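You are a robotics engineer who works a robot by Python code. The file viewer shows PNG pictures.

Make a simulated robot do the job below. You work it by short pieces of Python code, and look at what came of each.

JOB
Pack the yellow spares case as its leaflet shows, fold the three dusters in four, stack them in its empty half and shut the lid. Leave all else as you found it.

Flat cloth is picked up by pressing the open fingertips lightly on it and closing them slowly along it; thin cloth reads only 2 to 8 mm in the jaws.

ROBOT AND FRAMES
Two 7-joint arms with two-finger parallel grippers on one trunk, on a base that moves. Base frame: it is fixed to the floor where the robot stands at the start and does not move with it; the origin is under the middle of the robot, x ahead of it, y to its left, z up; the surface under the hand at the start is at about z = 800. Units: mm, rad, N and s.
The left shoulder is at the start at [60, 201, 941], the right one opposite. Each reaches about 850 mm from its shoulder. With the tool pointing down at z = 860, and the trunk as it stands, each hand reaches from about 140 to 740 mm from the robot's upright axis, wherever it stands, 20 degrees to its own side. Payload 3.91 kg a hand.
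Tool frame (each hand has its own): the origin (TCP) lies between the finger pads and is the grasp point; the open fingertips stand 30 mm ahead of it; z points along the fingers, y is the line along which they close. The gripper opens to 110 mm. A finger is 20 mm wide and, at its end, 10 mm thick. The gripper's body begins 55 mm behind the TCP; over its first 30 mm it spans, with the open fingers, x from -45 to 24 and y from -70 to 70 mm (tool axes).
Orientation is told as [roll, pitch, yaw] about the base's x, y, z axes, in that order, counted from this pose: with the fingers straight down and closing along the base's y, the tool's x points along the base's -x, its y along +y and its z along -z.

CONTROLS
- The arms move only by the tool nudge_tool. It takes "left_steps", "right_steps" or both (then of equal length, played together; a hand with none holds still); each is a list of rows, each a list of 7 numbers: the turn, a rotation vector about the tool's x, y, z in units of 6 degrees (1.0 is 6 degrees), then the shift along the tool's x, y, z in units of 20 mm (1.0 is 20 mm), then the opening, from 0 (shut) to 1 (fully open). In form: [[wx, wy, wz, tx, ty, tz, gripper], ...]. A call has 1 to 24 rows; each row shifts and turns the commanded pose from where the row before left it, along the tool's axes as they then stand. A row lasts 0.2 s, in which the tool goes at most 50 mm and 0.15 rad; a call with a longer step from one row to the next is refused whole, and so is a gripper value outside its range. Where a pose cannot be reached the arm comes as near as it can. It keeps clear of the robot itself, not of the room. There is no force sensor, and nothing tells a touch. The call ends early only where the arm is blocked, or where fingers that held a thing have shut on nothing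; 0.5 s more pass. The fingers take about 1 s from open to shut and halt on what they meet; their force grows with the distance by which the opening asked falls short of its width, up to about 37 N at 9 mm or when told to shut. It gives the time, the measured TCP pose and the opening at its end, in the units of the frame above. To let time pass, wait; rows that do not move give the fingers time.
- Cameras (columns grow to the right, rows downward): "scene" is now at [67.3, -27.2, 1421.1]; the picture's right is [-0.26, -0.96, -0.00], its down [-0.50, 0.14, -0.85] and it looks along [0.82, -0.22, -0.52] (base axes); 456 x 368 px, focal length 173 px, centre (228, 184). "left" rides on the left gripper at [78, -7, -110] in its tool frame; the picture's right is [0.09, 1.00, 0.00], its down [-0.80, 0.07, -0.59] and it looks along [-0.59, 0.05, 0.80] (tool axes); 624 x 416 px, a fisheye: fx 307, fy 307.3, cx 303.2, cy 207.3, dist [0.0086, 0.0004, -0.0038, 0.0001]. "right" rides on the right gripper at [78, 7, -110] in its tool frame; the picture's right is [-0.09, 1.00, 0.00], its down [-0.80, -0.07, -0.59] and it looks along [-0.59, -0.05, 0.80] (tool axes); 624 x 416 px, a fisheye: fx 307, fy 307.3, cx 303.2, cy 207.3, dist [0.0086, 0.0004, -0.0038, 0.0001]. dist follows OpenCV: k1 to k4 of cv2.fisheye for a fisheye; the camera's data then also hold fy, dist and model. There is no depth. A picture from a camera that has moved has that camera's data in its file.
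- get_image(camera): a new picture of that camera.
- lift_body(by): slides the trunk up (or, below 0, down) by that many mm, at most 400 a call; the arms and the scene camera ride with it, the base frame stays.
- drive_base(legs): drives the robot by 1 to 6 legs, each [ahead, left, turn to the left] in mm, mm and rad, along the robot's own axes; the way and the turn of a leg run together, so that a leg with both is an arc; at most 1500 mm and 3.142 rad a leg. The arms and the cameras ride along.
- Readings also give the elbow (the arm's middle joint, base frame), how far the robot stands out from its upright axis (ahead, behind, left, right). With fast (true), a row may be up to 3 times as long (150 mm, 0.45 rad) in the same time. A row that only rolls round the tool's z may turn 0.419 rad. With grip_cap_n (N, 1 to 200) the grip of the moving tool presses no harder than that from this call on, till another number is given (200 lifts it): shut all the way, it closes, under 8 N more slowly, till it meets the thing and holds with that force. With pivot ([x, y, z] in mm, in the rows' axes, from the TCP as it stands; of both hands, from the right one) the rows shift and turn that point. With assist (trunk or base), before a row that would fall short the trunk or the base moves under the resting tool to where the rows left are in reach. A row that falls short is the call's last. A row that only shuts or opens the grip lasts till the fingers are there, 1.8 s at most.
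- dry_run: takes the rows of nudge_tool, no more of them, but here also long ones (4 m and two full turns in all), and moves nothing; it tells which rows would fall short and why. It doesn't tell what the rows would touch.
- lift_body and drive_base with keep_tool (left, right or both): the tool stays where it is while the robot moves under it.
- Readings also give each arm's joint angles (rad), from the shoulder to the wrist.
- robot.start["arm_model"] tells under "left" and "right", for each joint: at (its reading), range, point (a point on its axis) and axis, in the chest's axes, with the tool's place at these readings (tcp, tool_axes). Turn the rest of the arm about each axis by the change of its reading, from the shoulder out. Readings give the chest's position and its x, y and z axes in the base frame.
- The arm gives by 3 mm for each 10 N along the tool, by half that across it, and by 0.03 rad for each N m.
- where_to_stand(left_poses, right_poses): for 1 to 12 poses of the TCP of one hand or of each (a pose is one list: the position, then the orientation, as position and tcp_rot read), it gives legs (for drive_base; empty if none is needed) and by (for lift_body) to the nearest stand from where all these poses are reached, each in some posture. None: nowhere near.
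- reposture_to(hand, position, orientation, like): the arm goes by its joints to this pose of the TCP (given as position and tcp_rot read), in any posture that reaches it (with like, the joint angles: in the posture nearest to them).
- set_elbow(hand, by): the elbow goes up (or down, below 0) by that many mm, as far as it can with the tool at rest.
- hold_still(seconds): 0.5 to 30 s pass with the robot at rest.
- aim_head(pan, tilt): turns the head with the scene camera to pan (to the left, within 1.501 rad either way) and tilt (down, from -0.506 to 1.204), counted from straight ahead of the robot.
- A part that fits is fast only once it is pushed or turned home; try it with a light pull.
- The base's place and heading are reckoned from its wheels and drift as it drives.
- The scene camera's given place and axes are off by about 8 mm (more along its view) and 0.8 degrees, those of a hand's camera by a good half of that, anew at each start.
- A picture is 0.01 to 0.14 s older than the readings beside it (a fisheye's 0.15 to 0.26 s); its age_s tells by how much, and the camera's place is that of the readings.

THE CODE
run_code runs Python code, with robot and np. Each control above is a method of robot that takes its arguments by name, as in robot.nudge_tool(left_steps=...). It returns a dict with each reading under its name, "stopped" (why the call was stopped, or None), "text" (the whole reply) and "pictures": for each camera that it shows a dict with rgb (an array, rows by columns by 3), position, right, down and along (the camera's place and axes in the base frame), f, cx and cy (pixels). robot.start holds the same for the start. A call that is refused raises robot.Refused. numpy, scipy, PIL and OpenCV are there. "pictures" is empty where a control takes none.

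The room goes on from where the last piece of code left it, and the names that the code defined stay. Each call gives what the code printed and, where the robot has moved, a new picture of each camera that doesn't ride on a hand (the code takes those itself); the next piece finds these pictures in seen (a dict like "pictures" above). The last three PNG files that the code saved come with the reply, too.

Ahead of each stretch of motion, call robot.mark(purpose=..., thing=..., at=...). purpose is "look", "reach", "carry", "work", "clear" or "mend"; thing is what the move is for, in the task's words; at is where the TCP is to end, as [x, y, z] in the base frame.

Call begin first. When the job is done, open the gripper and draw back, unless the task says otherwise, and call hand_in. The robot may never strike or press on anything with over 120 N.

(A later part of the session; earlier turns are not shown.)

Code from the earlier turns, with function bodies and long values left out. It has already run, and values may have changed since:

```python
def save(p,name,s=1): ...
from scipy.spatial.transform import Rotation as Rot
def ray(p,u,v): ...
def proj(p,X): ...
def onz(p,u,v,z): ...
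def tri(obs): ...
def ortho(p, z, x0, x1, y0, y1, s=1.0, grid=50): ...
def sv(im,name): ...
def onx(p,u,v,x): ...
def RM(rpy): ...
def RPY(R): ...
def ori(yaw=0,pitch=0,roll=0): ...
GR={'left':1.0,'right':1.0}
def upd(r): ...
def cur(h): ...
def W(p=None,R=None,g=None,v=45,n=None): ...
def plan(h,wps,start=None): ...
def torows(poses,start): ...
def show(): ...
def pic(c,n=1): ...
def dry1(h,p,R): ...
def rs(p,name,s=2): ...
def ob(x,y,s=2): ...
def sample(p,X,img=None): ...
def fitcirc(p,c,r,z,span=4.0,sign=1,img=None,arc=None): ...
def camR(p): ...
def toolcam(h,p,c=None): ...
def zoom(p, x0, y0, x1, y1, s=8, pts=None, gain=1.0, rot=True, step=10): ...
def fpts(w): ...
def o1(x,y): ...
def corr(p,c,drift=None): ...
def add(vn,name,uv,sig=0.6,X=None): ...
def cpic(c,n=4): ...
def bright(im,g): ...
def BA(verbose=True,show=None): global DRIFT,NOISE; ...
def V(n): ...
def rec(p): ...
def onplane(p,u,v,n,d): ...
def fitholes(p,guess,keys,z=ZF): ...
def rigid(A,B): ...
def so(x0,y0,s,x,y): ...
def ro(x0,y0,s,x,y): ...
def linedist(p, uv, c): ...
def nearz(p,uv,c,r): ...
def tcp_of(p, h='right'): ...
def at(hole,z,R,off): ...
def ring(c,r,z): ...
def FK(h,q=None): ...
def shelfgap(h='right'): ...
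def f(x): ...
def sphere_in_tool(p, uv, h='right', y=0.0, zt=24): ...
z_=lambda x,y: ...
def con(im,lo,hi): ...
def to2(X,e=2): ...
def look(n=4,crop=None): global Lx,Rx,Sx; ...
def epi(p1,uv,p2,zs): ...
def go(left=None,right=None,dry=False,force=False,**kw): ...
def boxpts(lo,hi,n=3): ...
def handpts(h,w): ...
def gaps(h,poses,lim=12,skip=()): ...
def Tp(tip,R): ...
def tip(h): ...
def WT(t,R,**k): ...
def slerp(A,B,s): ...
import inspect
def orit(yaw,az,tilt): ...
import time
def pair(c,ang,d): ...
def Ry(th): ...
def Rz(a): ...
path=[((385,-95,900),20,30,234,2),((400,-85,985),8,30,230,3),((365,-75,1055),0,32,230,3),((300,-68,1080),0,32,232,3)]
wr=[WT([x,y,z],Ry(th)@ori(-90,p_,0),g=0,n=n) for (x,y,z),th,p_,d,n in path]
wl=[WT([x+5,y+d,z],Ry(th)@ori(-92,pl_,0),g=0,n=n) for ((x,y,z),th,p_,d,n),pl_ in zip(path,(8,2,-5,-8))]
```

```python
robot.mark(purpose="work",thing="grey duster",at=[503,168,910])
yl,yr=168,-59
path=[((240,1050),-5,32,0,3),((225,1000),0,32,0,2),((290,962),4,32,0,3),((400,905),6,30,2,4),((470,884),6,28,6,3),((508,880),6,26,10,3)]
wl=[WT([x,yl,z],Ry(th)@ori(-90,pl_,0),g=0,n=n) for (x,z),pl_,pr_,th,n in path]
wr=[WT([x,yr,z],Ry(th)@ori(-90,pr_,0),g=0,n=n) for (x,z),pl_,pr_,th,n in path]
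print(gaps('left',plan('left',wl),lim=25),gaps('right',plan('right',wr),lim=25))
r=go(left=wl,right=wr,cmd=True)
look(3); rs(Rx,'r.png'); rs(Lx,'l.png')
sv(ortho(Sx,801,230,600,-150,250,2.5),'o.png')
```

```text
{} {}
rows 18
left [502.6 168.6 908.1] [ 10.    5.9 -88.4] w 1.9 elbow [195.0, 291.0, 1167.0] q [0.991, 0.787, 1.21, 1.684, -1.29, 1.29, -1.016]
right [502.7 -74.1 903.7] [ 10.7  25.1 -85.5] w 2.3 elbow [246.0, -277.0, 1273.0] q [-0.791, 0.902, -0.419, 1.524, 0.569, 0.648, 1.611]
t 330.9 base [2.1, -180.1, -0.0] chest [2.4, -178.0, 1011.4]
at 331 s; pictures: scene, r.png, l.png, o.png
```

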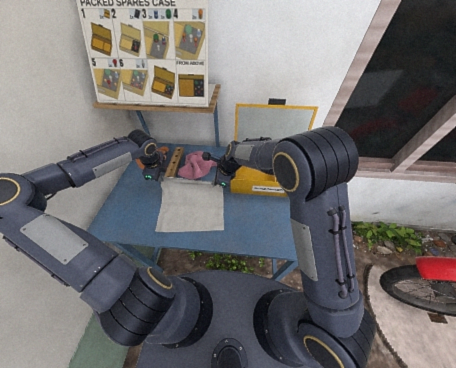

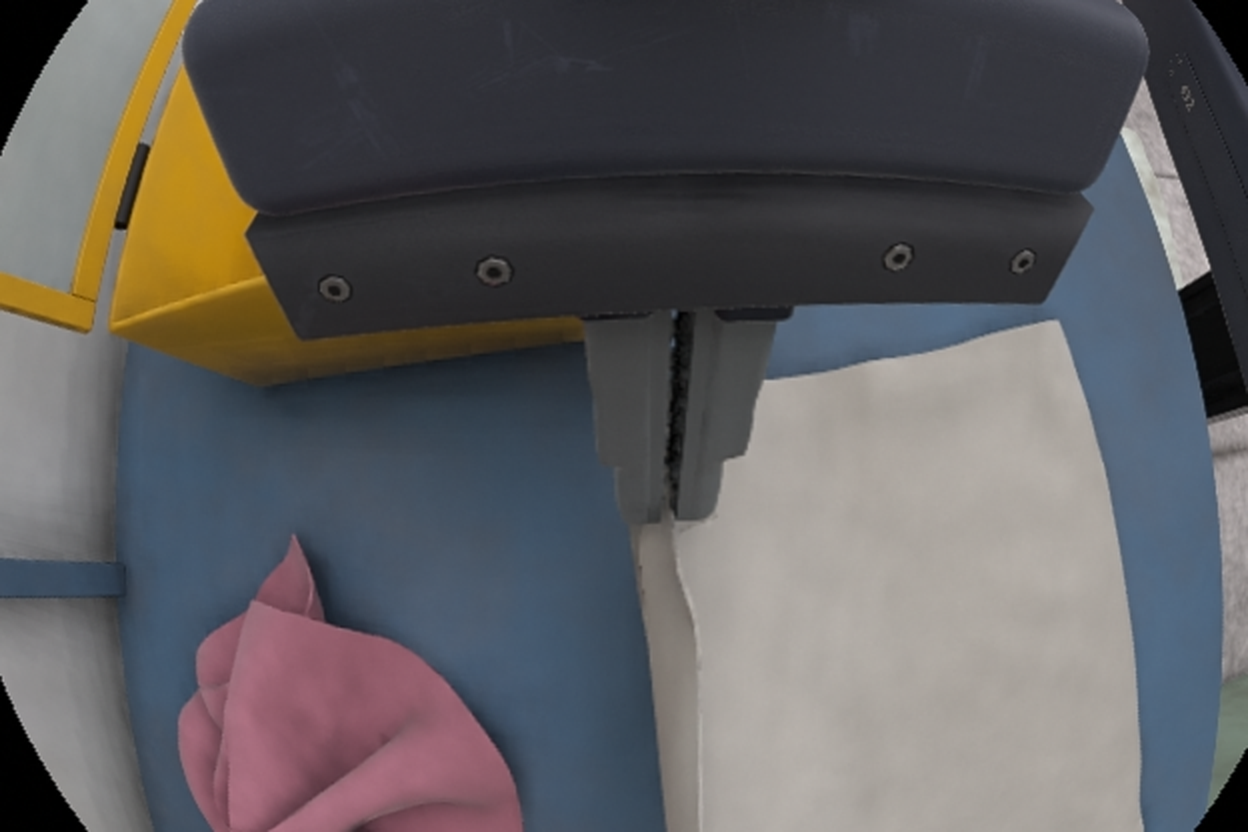

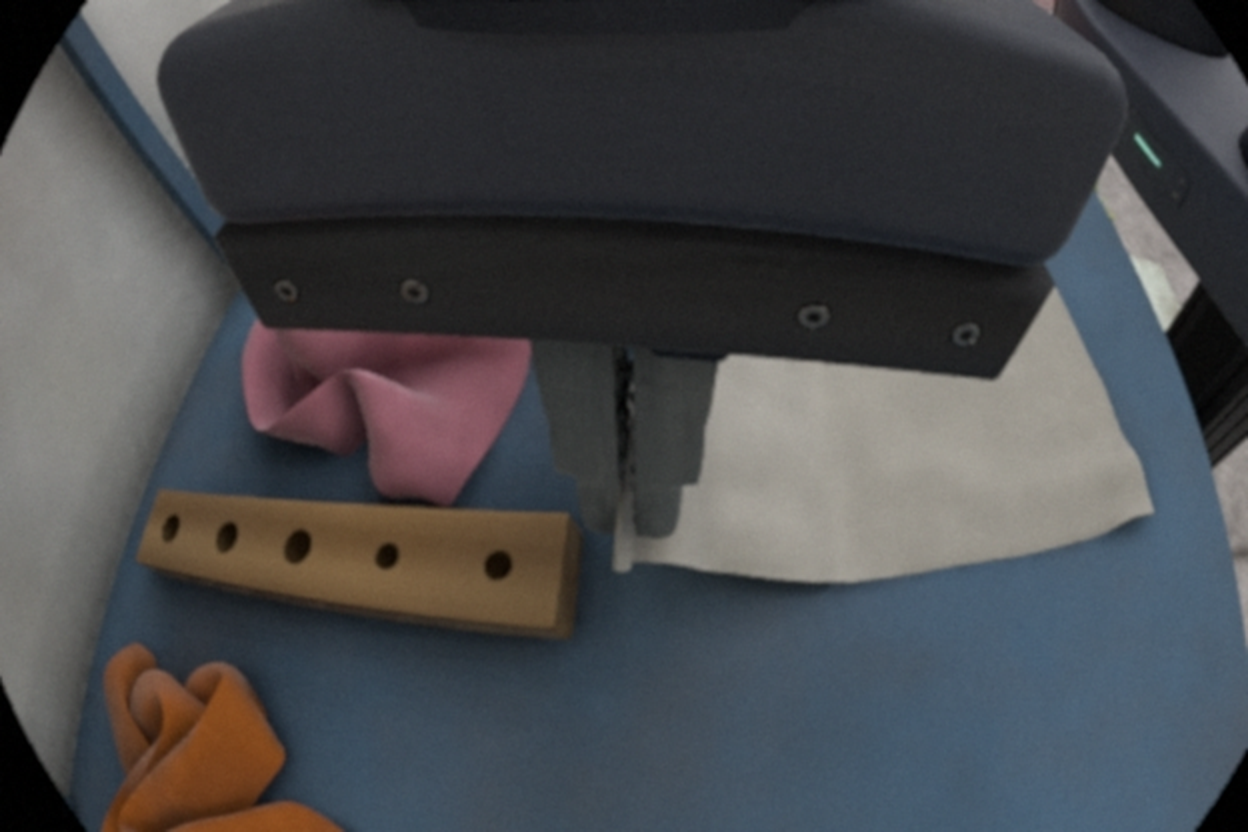

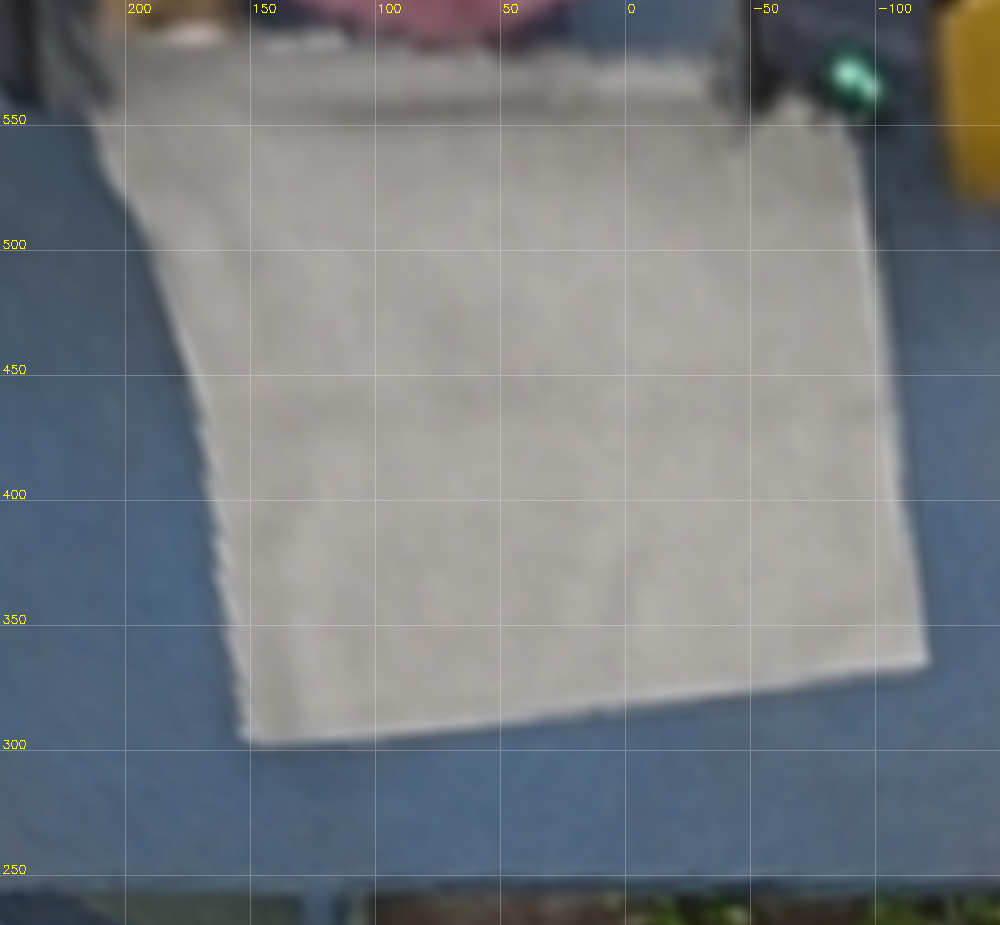

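```python
robot.mark(purpose="work",thing="grey duster",at=[322,147,846])
L_=[((475,164,892),12,6,2,2),((425,158,900),18,6,4,2),((378,153,883),25,5,6,2),((349,150,852),30,4,7,2),((337,148,820),32,4,7,2)]
R_=[((490,-62,880),10,26,2,2),((448,-67,885),12,24,4,2),((408,-71,870),14,20,6,2),((384,-74,845),15,14,7,2),((375,-75,820),15,8,7,2)]
wl=[WT(p,Rz(a)@Ry(th)@ori(-90,pi,0),g=0,n=n) for p,th,pi,a,n in L_]
wr=[WT(p,Rz(a)@Ry(th)@ori(-90,pi,0),g=0,n=n) for p,th,pi,a,n in R_]
print(gaps('left',plan('left',wl),lim=15),gaps('right',plan('right',wr),lim=15))
r=go(left=wl,right=wr,cmd=True)
look(3); rs(Rx,'r.png'); rs(Lx,'l.png')
sv(zoom(Sx,130,170,250,260,8,rot=False),'s.png')
```

```text
{} {}
rows 10
left [321.1 145.4 845. ] [ 32.1   3.4 -80.6] w 1.9 elbow [36.0, 309.0, 1188.0] q [1.702, 0.674, 1.407, 2.588, -2.115, 0.843, -0.171]
right [367.7 -82.6 846.5] [ 15.1   7.2 -81.1] w 2.3 elbow [144.0, -205.0, 1287.0] q [-1.26, 0.942, -0.599, 1.929, 0.476, 0.386, 1.82]
t 333.4 base [2.1, -180.1, -0.0] chest [1.3, -177.9, 1011.1]
at 333 s; pictures: scene, r.png, l.png, s.png
```

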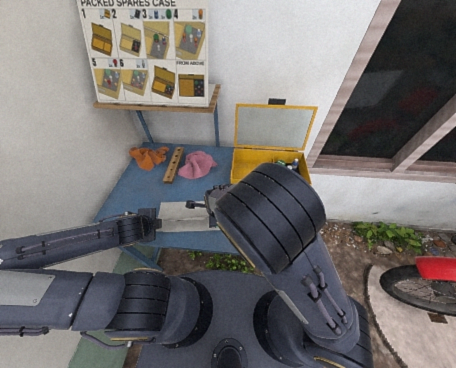

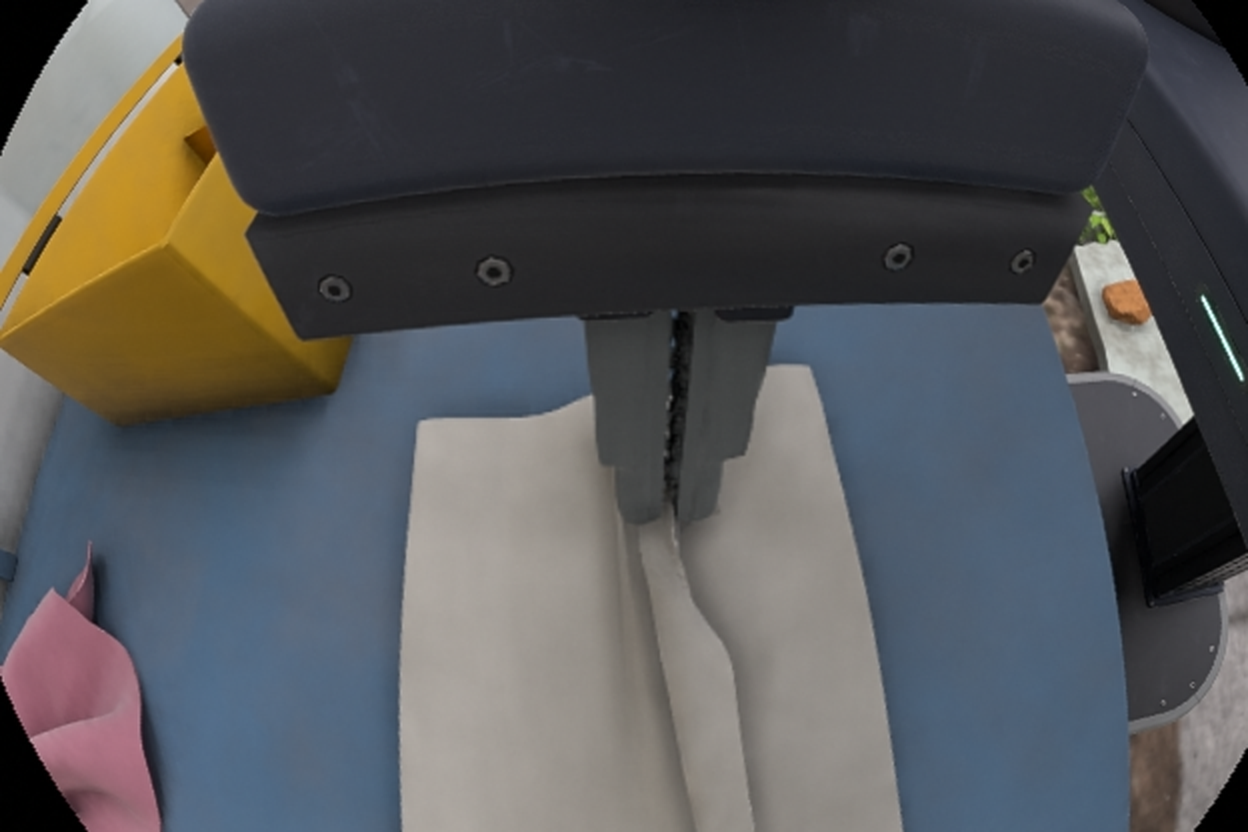

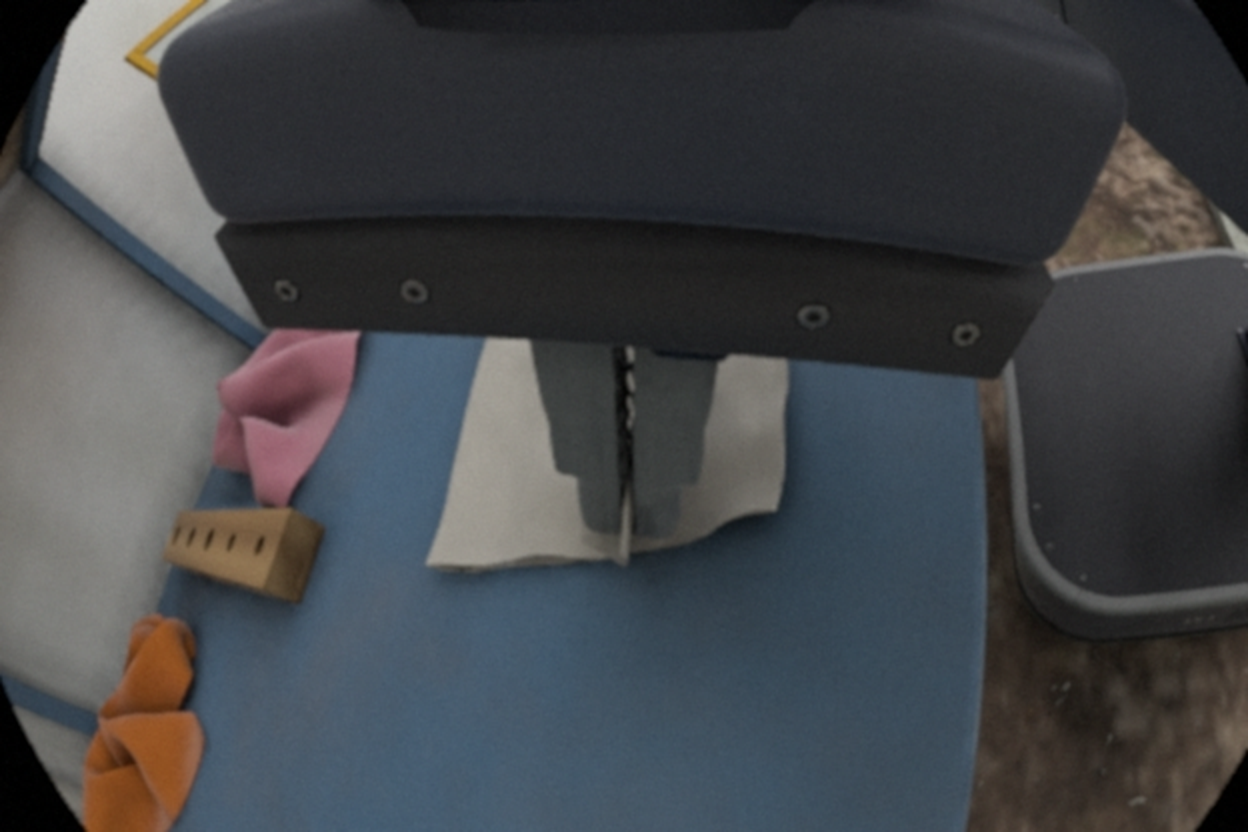

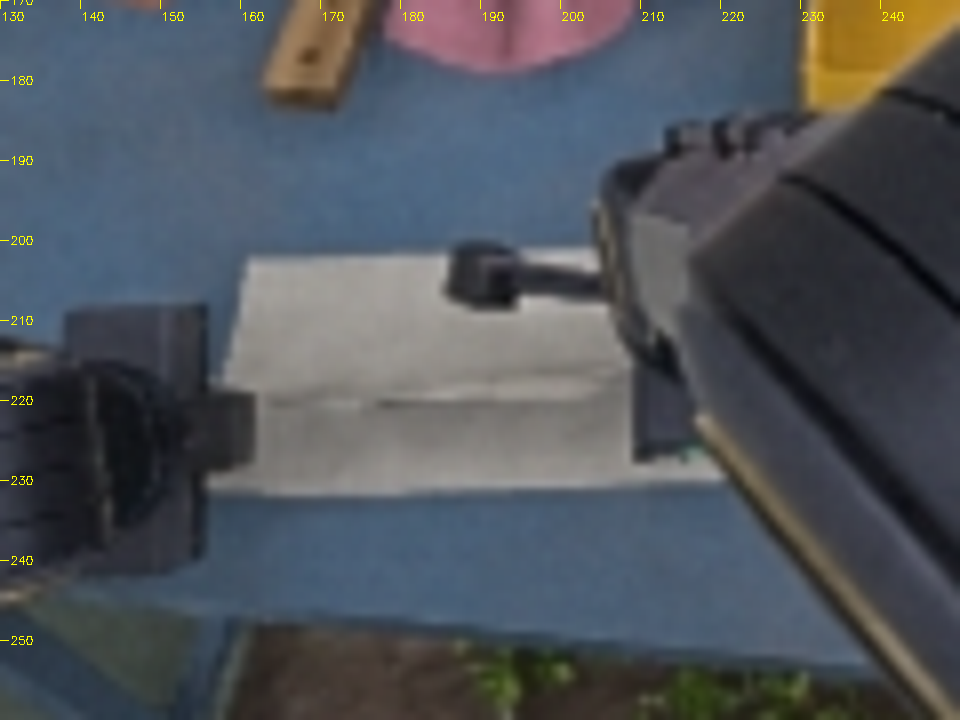

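```python
robot.mark(purpose="clear",thing="grey duster",at=[275,146,880])
Rl4=Rz(7)@Ry(30)@ori(-90,2,0); Rr4=Rz(7)@Ry(15)@ori(-90,4,0)
uu=np.array([0.993,0.114,0]); g=14/110
tl=np.array([334,148,813.]); tr=np.array([371,-76,811.])
wl=[WT(tl,Rl4,g=0,n=1),WT(tl,Rl4,g=g,n=1),WT(tl,Rl4,g=g,n=2),WT(tl-uu*22+[0,0,-1],Rl4,g=g,n=2),WT(tl-uu*46+[0,0,0],Rl4,g=g,n=2),WT(tl-uu*48+[0,0,50],Rz(20)@Ry(20)@ori(-90,0,0),g=g,n=2)]
wr=[WT(tr,Rr4,g=0,n=1),WT(tr,Rr4,g=g,n=1),WT(tr,Rr4,g=g,n=2),WT(tr-uu*26+[0,0,-2],Rr4,g=g,n=2),WT(tr-uu*55+[0,0,-2],Rr4,g=g,n=2),WT(tr-uu*50+[0,0,55],Rz(20)@Ry(10)@ori(-90,4,0),g=g,n=2)]
print(gaps('left',plan('left',wl),lim=8),gaps('right',plan('right',wr),lim=8))
r=go(left=wl,right=wr,cmd=True)
look(3); rs(Rx,'r.png'); rs(Lx,'l.png')
sv(zoom(Sx,130,170,250,260,8,rot=False),'s.png')
```

```text
{} {}
Traceback (most recent call last):
  File "code142", line 8, in <module>
    r=go(left=wl,right=wr,cmd=True)
  File "code75", line 9, in go
    if 'every row is in reach' not in r['text']: raise RuntimeError('not moved: '+r['text'])
                                                 ^^^^^^^^^^^^^^^^^^^^^^^^^^^^^^^^^^^^^^^^^^^
RuntimeError: not moved: left hand would fall short: row 8 (row 8: joint 4 at its end (1 is at the shoulder); short by 10.0 mm and 0.0 rad; another posture of the arm reaches the last pose; with assist the robot looks for a place from which the rows are in reach)
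at 333 s; pictures: scene
```

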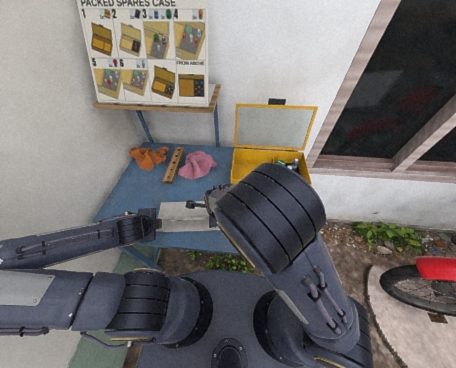

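```python
wl=[WT(tl,Rl4,g=0,n=1),WT(tl,Rl4,g=g,n=1),WT(tl,Rl4,g=g,n=2),WT(tl-uu*22+[0,0,-2],Rz(7)@Ry(24)@ori(-90,0,0),g=g,n=2),WT(tl-uu*46+[0,0,-3],Rz(7)@Ry(17)@ori(-90,-3,0),g=g,n=2),WT(tl-uu*44+[0,0,55],Rz(18)@Ry(10)@ori(-90,-3,0),g=g,n=2)]
r=go(left=wl,right=wr,cmd=True)
look(3); rs(Rx,'r.png'); rs(Lx,'l.png')
sv(zoom(Sx,130,170,250,260,8,rot=False),'s.png')
```

```text
rows 10
left [284.1 145.5 897.4] [ 10.2  -2.5 -72.1] w 14.1 elbow [-1.0, 237.0, 1264.0] q [2.08, 0.401, 1.881, 2.4, -1.0, 0.853, -0.822]
right [317.4 -88.2 894. ] [  9.7   3.5 -69.6] w 14.1 elbow [101.0, -236.0, 1313.0] q [-1.403, 0.806, -0.66, 1.96, 0.361, 0.62, 1.77]
t 336.4 base [2.1, -180.1, -0.0] chest [1.1, -178.0, 1011.1]
at 336 s; pictures: scene, r.png, l.png, s.png
```

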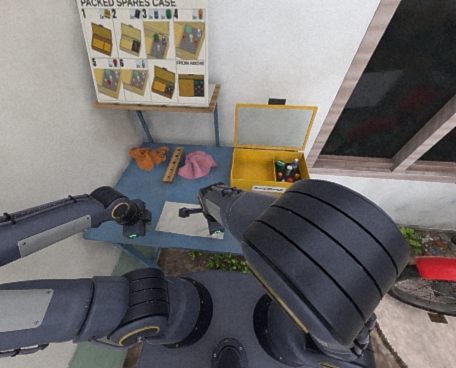

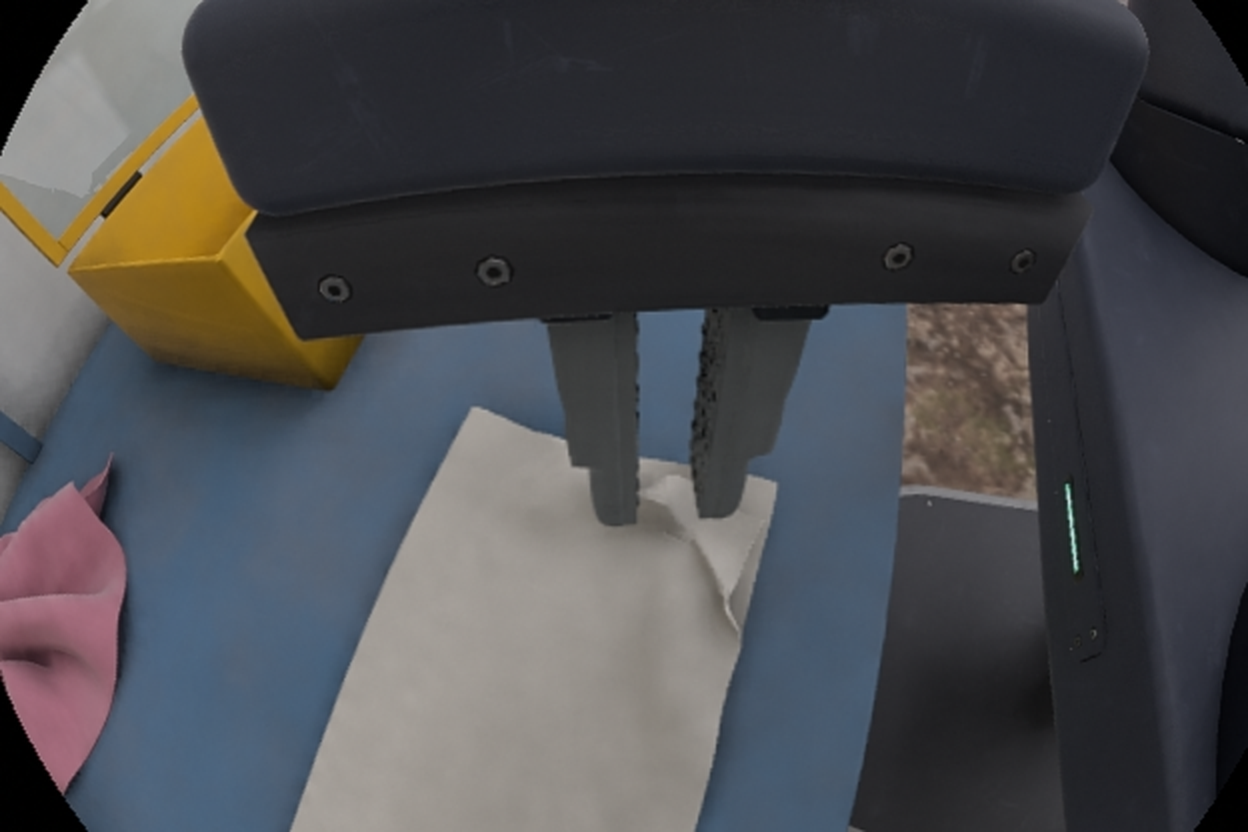

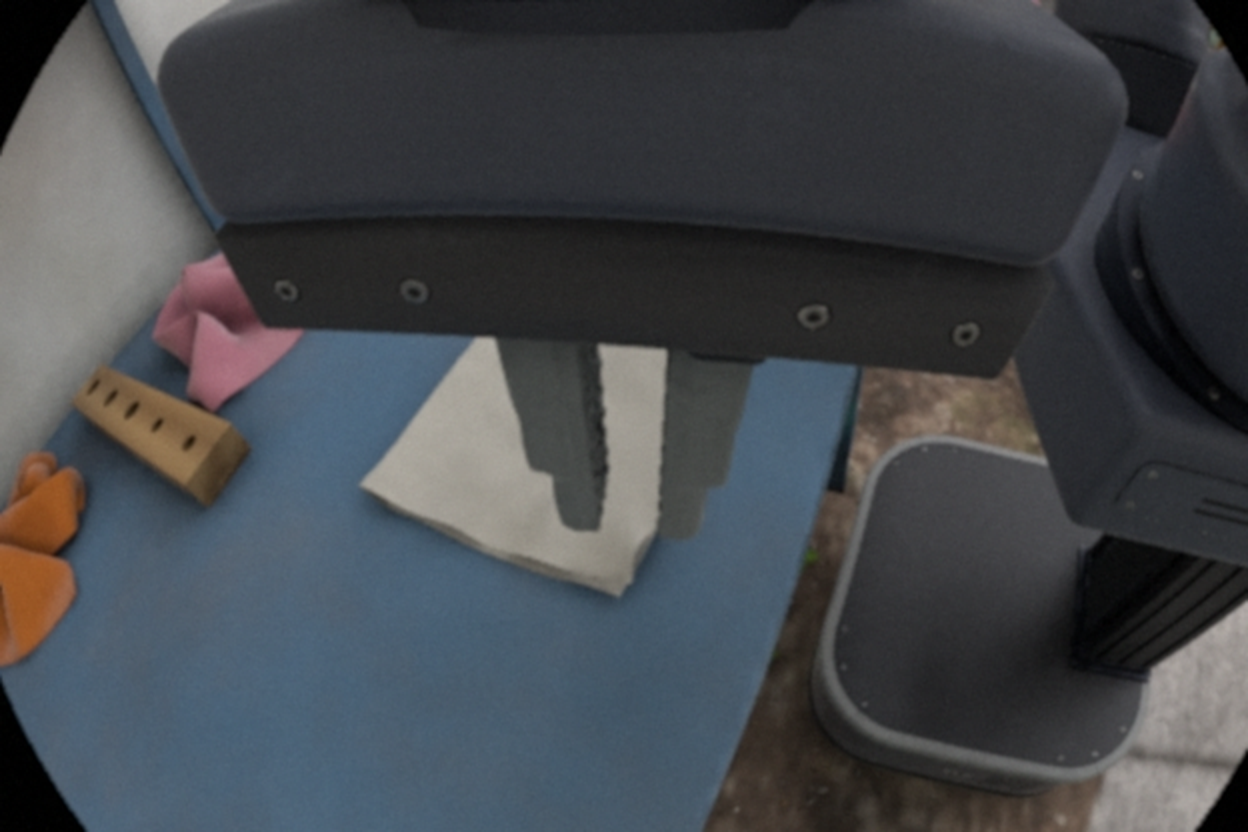

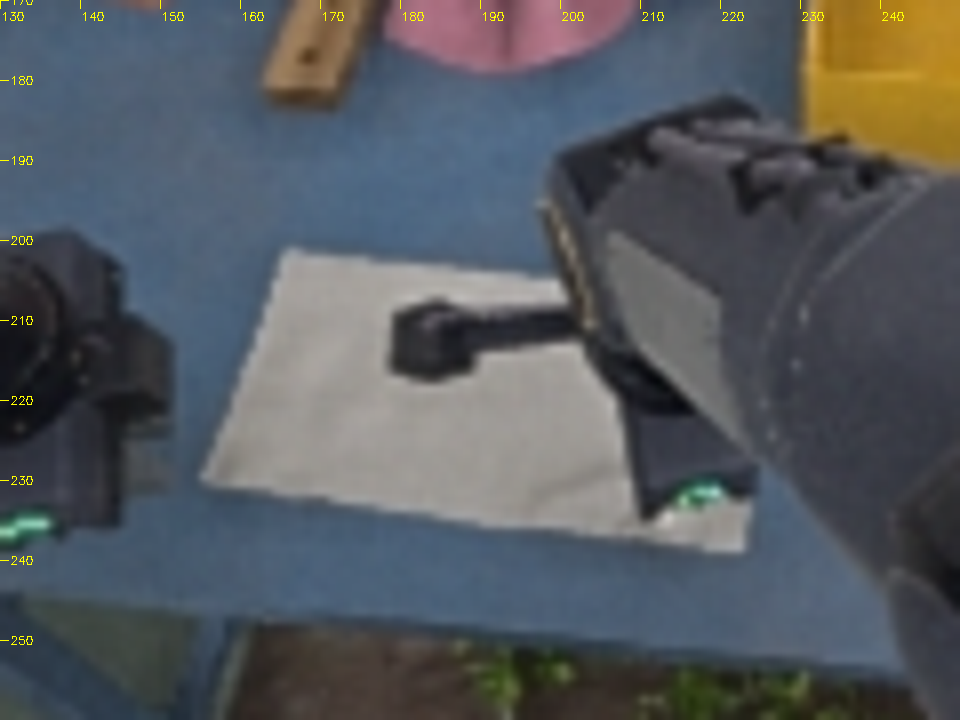

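```python
look(6)
sv(con(zoom(Rx,290,200,410,340,8),90,200),'z.png')
sv(con(ortho(Rx,802,270,470,-160,40,5,grid=25),60,200),'o.png')
print(np.round(onz(Rx,*ob(474,406),803),1),np.round(onz(Rx,*ob(777,483),801),1),np.round(onz(Lx,*ob(361,486),803),1),np.round(onz(Lx,*ob(620,597),801),1))
```

```text
[ 429.4 -133.4  803. ] [ 295.9 -121.3  801. ] [445.3 148.5 803. ] [306.8 151.5 801. ]
at 336 s; pictures: z.png, o.png
```

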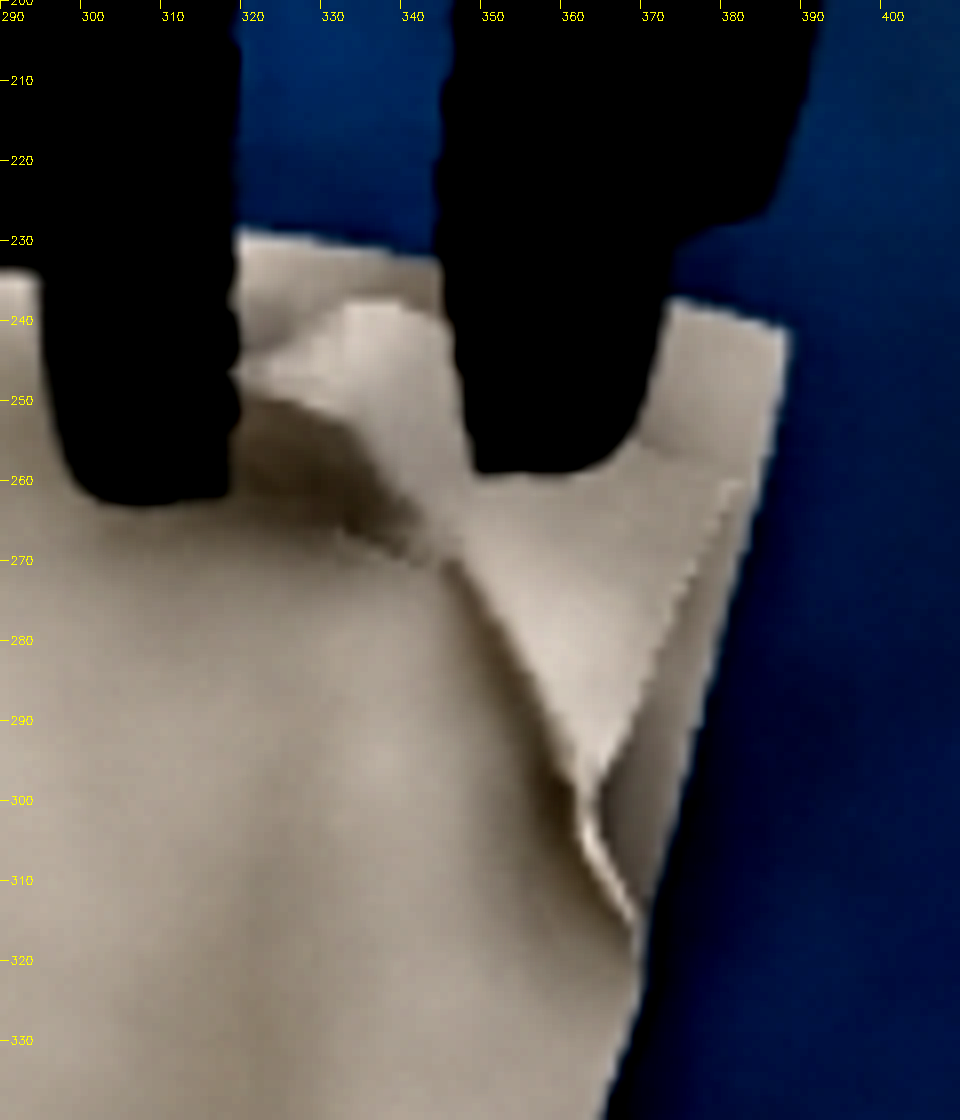

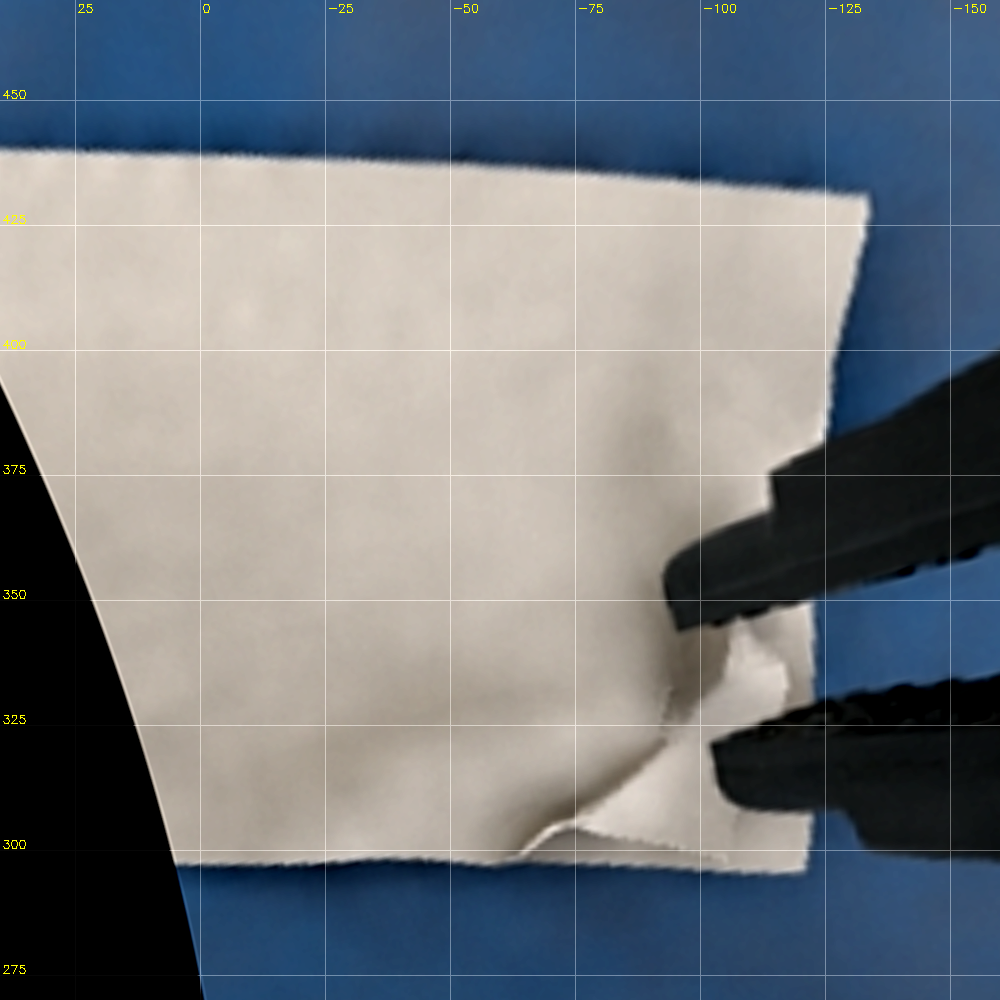

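```python
from scipy.spatial import cKDTree
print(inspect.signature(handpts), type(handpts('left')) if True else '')
hp=handpts('left')
print({k:(np.round(v.min(0)),np.round(v.max(0))) for k,v in hp.items()} if isinstance(hp,dict) else hp)
print(plan('left',[WT([300,100,870],ori(-60,0,0),g=0.3,n=1)])[0])
```

```text
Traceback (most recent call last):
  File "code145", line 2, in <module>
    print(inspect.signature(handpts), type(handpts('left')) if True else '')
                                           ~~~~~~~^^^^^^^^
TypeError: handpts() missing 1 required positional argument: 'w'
at 336 s; pictures: none, as the robot has not moved
```

```python
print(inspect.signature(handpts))
hp=handpts('left',20)
print({k:(np.round(v.min(0)),np.round(v.max(0)),len(v)) for k,v in hp.items()} if isinstance(hp,dict) else hp)
print(plan('left',[WT([300,100,870],ori(-60,0,0),g=0.3,n=1)])[0])
```

```text
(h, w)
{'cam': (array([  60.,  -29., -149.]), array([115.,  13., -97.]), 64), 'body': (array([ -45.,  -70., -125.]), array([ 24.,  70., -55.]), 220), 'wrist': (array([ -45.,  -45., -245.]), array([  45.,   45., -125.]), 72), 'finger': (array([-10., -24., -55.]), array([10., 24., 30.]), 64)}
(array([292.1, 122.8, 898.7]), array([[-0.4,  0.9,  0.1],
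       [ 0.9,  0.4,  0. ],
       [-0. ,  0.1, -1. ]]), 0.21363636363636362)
at 336 s; pictures: none, as the robot has not moved
```

```python
def hh(pl_l,pl_r):
    best=(1e9,None)
    for i,((p,R,g),(q,Q,k)) in enumerate(zip(pl_l,pl_r)):
        A=np.vstack(list(handpts('left',g*110).values()))@R.T+p
        B=np.vstack(list(handpts('right',k*110).values()))@Q.T+q
        d=cKDTree(A).query(B)[0].min()
        if d<best[0]: best=(round(float(d),1),i)
    return best
def chk(wl,wr,lim=15):
    a,b=plan('left',wl),plan('right',wr)
    print('n',len(a),len(b),'L',gaps('left',a,lim=lim),'R',gaps('right',b,lim=lim),'hands',hh(a,b))
def duo(c,yaw,d,th=0,pl_=-10,pr_=-6,g=0,n=None,gl=None):
    # left hand on the side of tool +x of ori(yaw); right hand opposite, facing it
    ex=ori(yaw,0,0)[:,0]; c=np.array(c,float)
    Q=Rot.from_rotvec(ex*np.radians(-th)).as_matrix()
    if (Q@ori(yaw,0,0))[:,2]@ori(yaw,0,0)[:,1]*th<0: Q=Q.T
    return WT(c+ex*d/2,Q@ori(yaw,pl_,0),g=g if gl is None else gl,n=n), WT(c-ex*d/2,Q@ori(yaw+180,pr_,0),g=g,n=n)
print(np.round(duo([0,0,0],-90,100,th=20,pl_=0,pr_=0)[0]['R']-ori(-90,0,20),2).max())
tlp=np.array([313,-100,800.]); trp=np.array([414,-112,800.])
RL=ori(-3,-13,0); RR=ori(177,-3,0)
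wr=[WT([365,-105,880],ori(-20,0,0),g=42/110,n=7),WT([410,-112,880],ori(50,0,0),g=42/110,n=9),WT([416,-112,865],ori(120,0,0),g=42/110,n=9),WT(trp+[0,0,25],RR,g=42/110,n=7)]
wl=[W(cur('left')[0],cur('left')[1],n=12),WT([280,40,870],ori(-40,-8,0),g=48/110,n=9),WT([300,-70,850],ori(-10,-13,0),g=48/110,n=8),WT(tlp+[0,0,25],RL,g=48/110,n=3)]
chk(wl,wr)
wl0,wr0=wl,wr
seq=[(WT(tlp,RL,g=48/110,n=1),WT(trp,RR,g=42/110,n=1))]
seq+=[duo([364,-70,870],-3,101,0,-13,-3,n=2),duo([366,-20,960],-5,101,0,-12,-5,n=3),duo([385,-40,1060],-25,101,5,-10,-6,n=3),duo([440,-130,1140],-60,101,15,-8,-8,n=5),duo([540,-225,1150],-90,101,22,-8,-8,n=5),duo([545,-234,1045],-90,101,16,-8,-8,n=3),duo([690,-234,940],-90,101,22,-8,-8,n=5),duo([590,-234,825],-90,101,0,-6,-6,n=5)]
wl=wl0+[s[0] for s in seq]; wr=wr0+[s[1] for s in seq]
chk(wl,wr)
try: print(go(left=wl0,right=wr0,dry=True)['text'])
except Exception as e: print('ERR',e)
# whole way in few long rows
def longrows(h,wps):
    return [dict(w,n=1) for w in wps]
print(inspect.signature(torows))
```

```text
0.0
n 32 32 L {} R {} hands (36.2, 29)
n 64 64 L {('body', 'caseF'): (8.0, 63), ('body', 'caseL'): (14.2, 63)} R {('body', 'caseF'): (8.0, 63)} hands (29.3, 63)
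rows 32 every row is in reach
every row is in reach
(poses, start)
at 336 s; pictures: scene
```

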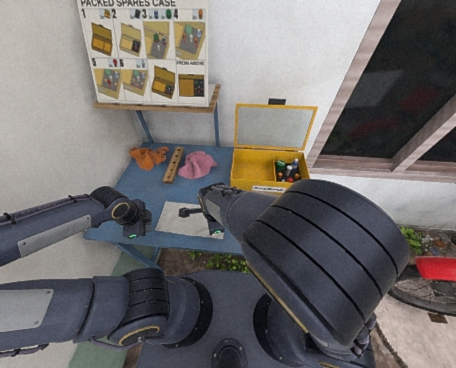

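```python
def drylong(wl,wr):
    kw={}
    for h,w in (('left',wl),('right',wr)):
        if w is None: continue
        poses=[(np.array(x['p'],float),x['R'],x['g'] if x.get('g') is not None else GR[h]) for x in w]
        kw[h+'_steps']=[list(map(float,r_)) for r_ in torows(poses,cur(h))]
    return robot.dry_run(**kw)['text']
print(wl[0].keys(), len(cur('left')))
print(drylong(wl,wr))
```

```text
dict_keys(['p', 'R', 'g', 'v', 'n']) 2
every row is in reach
at 336 s; pictures: scene
```

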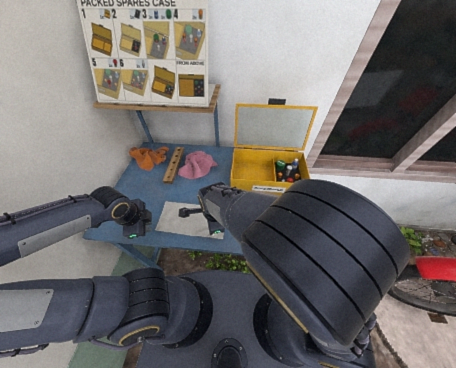

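```python
robot.mark(purpose="reach",thing="grey duster",at=[414,-112,855])
r=go(left=wl0,right=wr0)
look(3); rs(Rx,'r.png'); rs(Lx,'l.png')
```

```text
rows 32
left [307.  -99.2 855.5] [ -0.2 -12.8  -3.1] w 48.6 elbow [115.0, -73.0, 1332.0] q [1.838, -0.654, 2.278, 2.407, 0.311, 0.265, 0.173]
right [ 415.5 -112.7  855. ] [ -0.1  -2.9 176.8] w 42.2 elbow [313.0, -350.0, 1232.0] q [-0.396, 0.955, 0.358, 1.59, -0.642, 1.009, -1.984]
t 344.2 base [2.1, -180.1, -0.0] chest [2.0, -179.2, 1011.4]
at 344 s; pictures: scene, r.png, l.png
```

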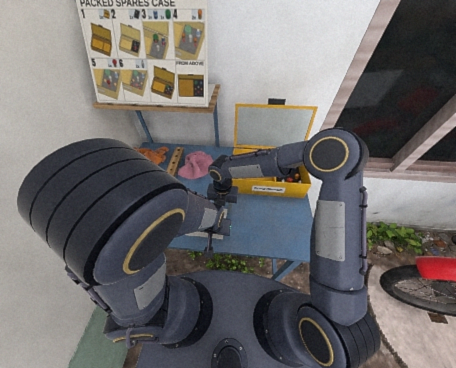

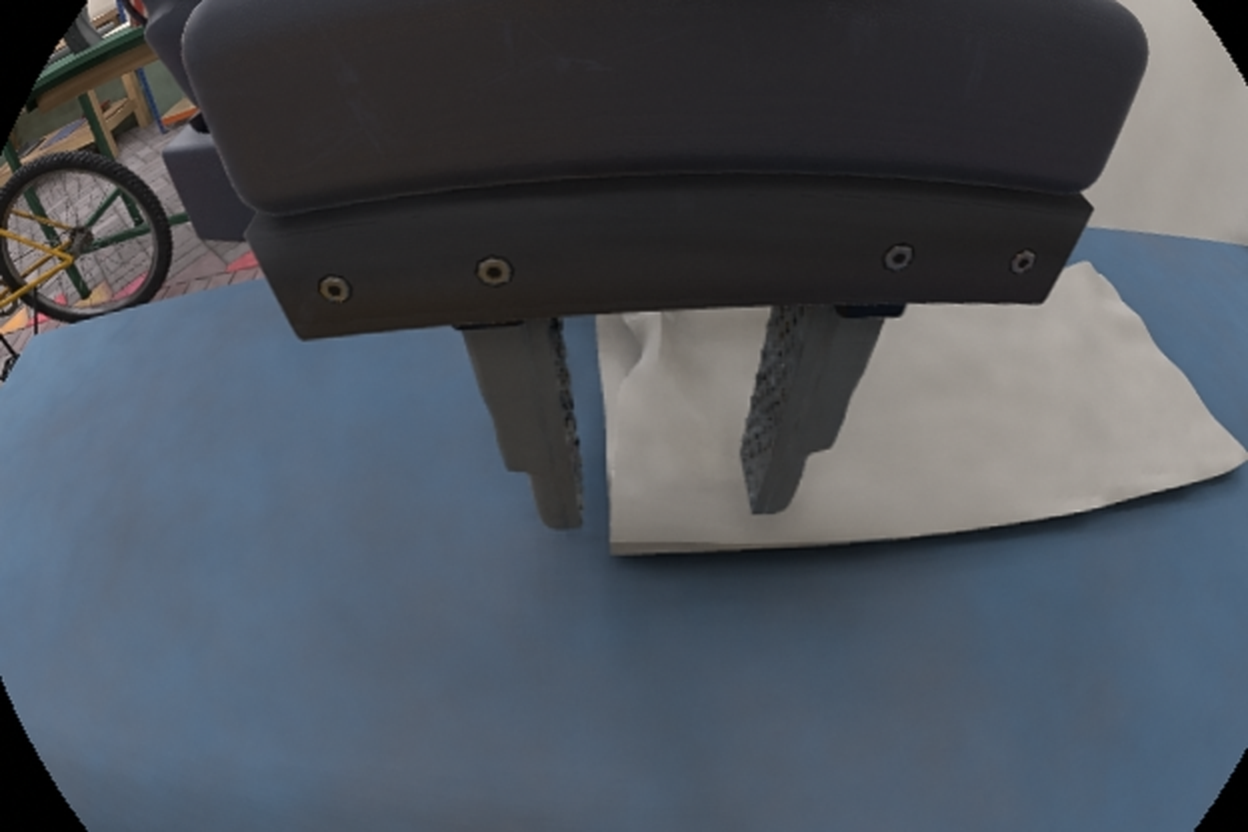

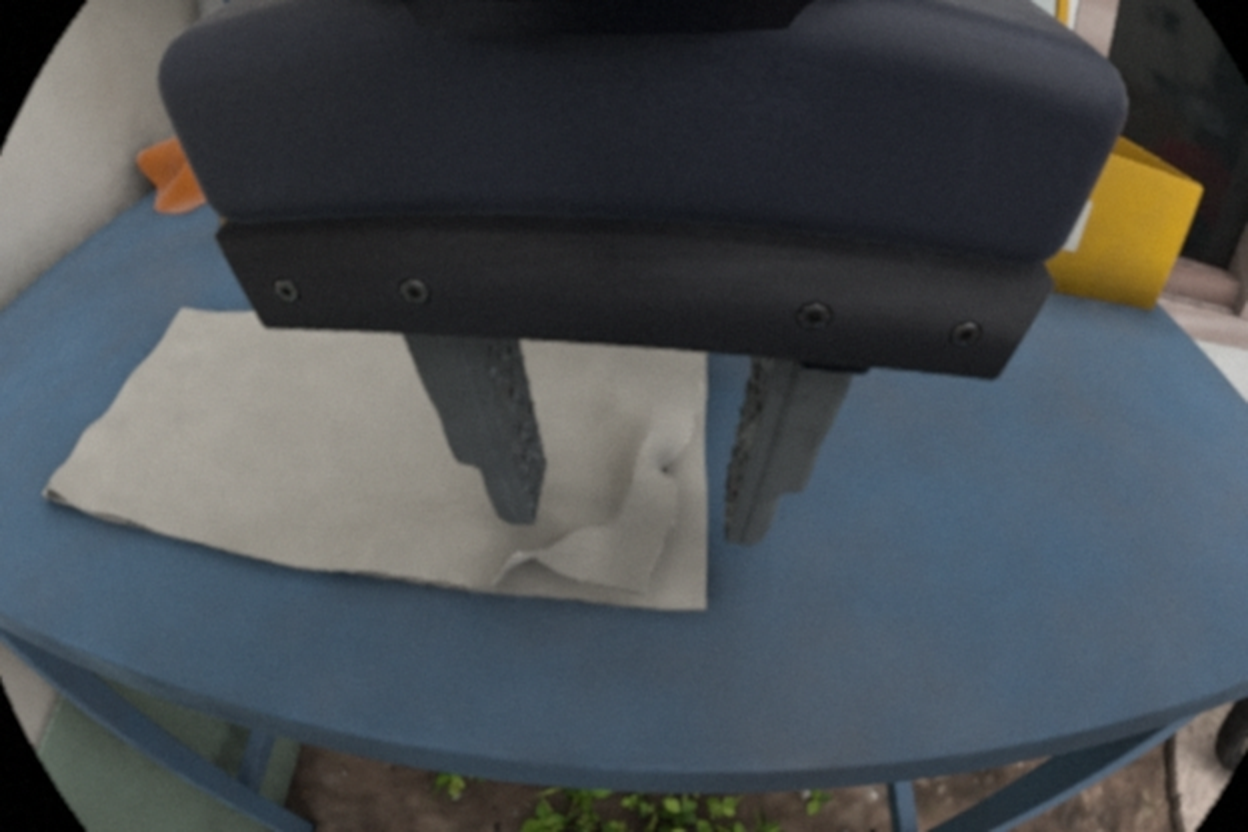

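```python
B_=onz(Lx,*ob(707,608),801); C_=onz(Lx,*ob(640,592),803); F_=onz(Rx,*ob(610,553),802)
e1=onz(Lx,*ob(707,500),801); e2=onz(Rx,*ob(608,480),802)
print(np.round(B_,1),np.round(C_,1),np.round(F_,1),np.round(e1,1),np.round(e2,1))
def pinch2(tl,RL,wl_,tr,RR,wr_,inL,inR):
    # inL/inR: unit vectors toward the inner (still) finger
    L=[WT(tl+[0,0,5],RL,g=wl_/110,n=2),WT(tl,RL,g=wl_/110,n=2)]; R=[WT(tr+[0,0,5],RR,g=wr_/110,n=2),WT(tr,RR,g=wr_/110,n=2)]
    for k in range(1,6):
        a=wl_+(14-wl_)*k/5; b=wr_+(14-wr_)*k/5
        L.append(WT(tl+inL*(wl_-a)/2,RL,g=a/110,n=1)); R.append(WT(tr+inR*(wr_-b)/2,RR,g=b/110,n=1))
    el=tl+inL*(wl_-6)/2; er=tr+inR*(wr_-6)/2
    L+=[WT(el,RL,g=0,n=1),WT(el,RL,g=0,n=3)]; R+=[WT(er,RR,g=0,n=1),WT(er,RR,g=0,n=3)]
    return L,R,el,er
ey=RL[:,1].copy(); ey[2]=0; ey/=np.linalg.norm(ey)
tlp=np.array([B_[0]+17,e1[1]-3+24,801.3]); trp=np.array([F_[0]-17,e2[1]-3+20,799.8])
print(tlp,trp)
L,R,el,er=pinch2(tlp,RL,48,trp,RR,40,ey,ey)
chk(L,R,lim=10)
```

```text
[ 298.4 -120.8  801. ] [ 301.8 -101.7  803. ] [ 418.4 -127.3  802. ] [ 339.4 -122.4  801. ] [ 393.1 -125.2  802. ]
[ 315.4 -101.4  801.3] [ 401.4 -108.2  799.8]
n 13 13 L {} R {} hands (22.4, 1)
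at 344 s; pictures: none, as the robot has not moved
```

```python
tlp=np.array([314.5,-101.4,801.3]); trp=np.array([410,-109.5,799.8])
L,R,el,er=pinch2(tlp,RL,48,trp,RR,40,ey,ey)
robot.mark(purpose="reach",thing="grey duster",at=[410,-93,830])
r=go(left=L,right=R,cmd=True)
look(3); rs(Rx,'r.png'); rs(Lx,'l.png')
print(np.round(tip('left'),1),np.round(tip('right'),1))
```

```text
rows 13
left [309.4 -81.4 834.3] [ -0.5 -13.1  -2.9] w 1.9 elbow [152.0, -64.0, 1326.0] q [2.019, -0.665, 2.384, 2.442, 0.318, 0.134, 0.094]
right [412.7 -94.2 831.8] [ -0.1  -2.5 176.7] w 4.2 elbow [322.0, -329.0, 1218.0] q [-0.433, 1.026, 0.339, 1.562, -0.667, 0.965, -1.941]
t 346.9 base [2.1, -180.2, -0.0] chest [1.5, -179.6, 1011.4]
[316.2 -82.  805.1] [411.4 -94.1 801.8]
at 347 s; pictures: scene, r.png, l.png
```

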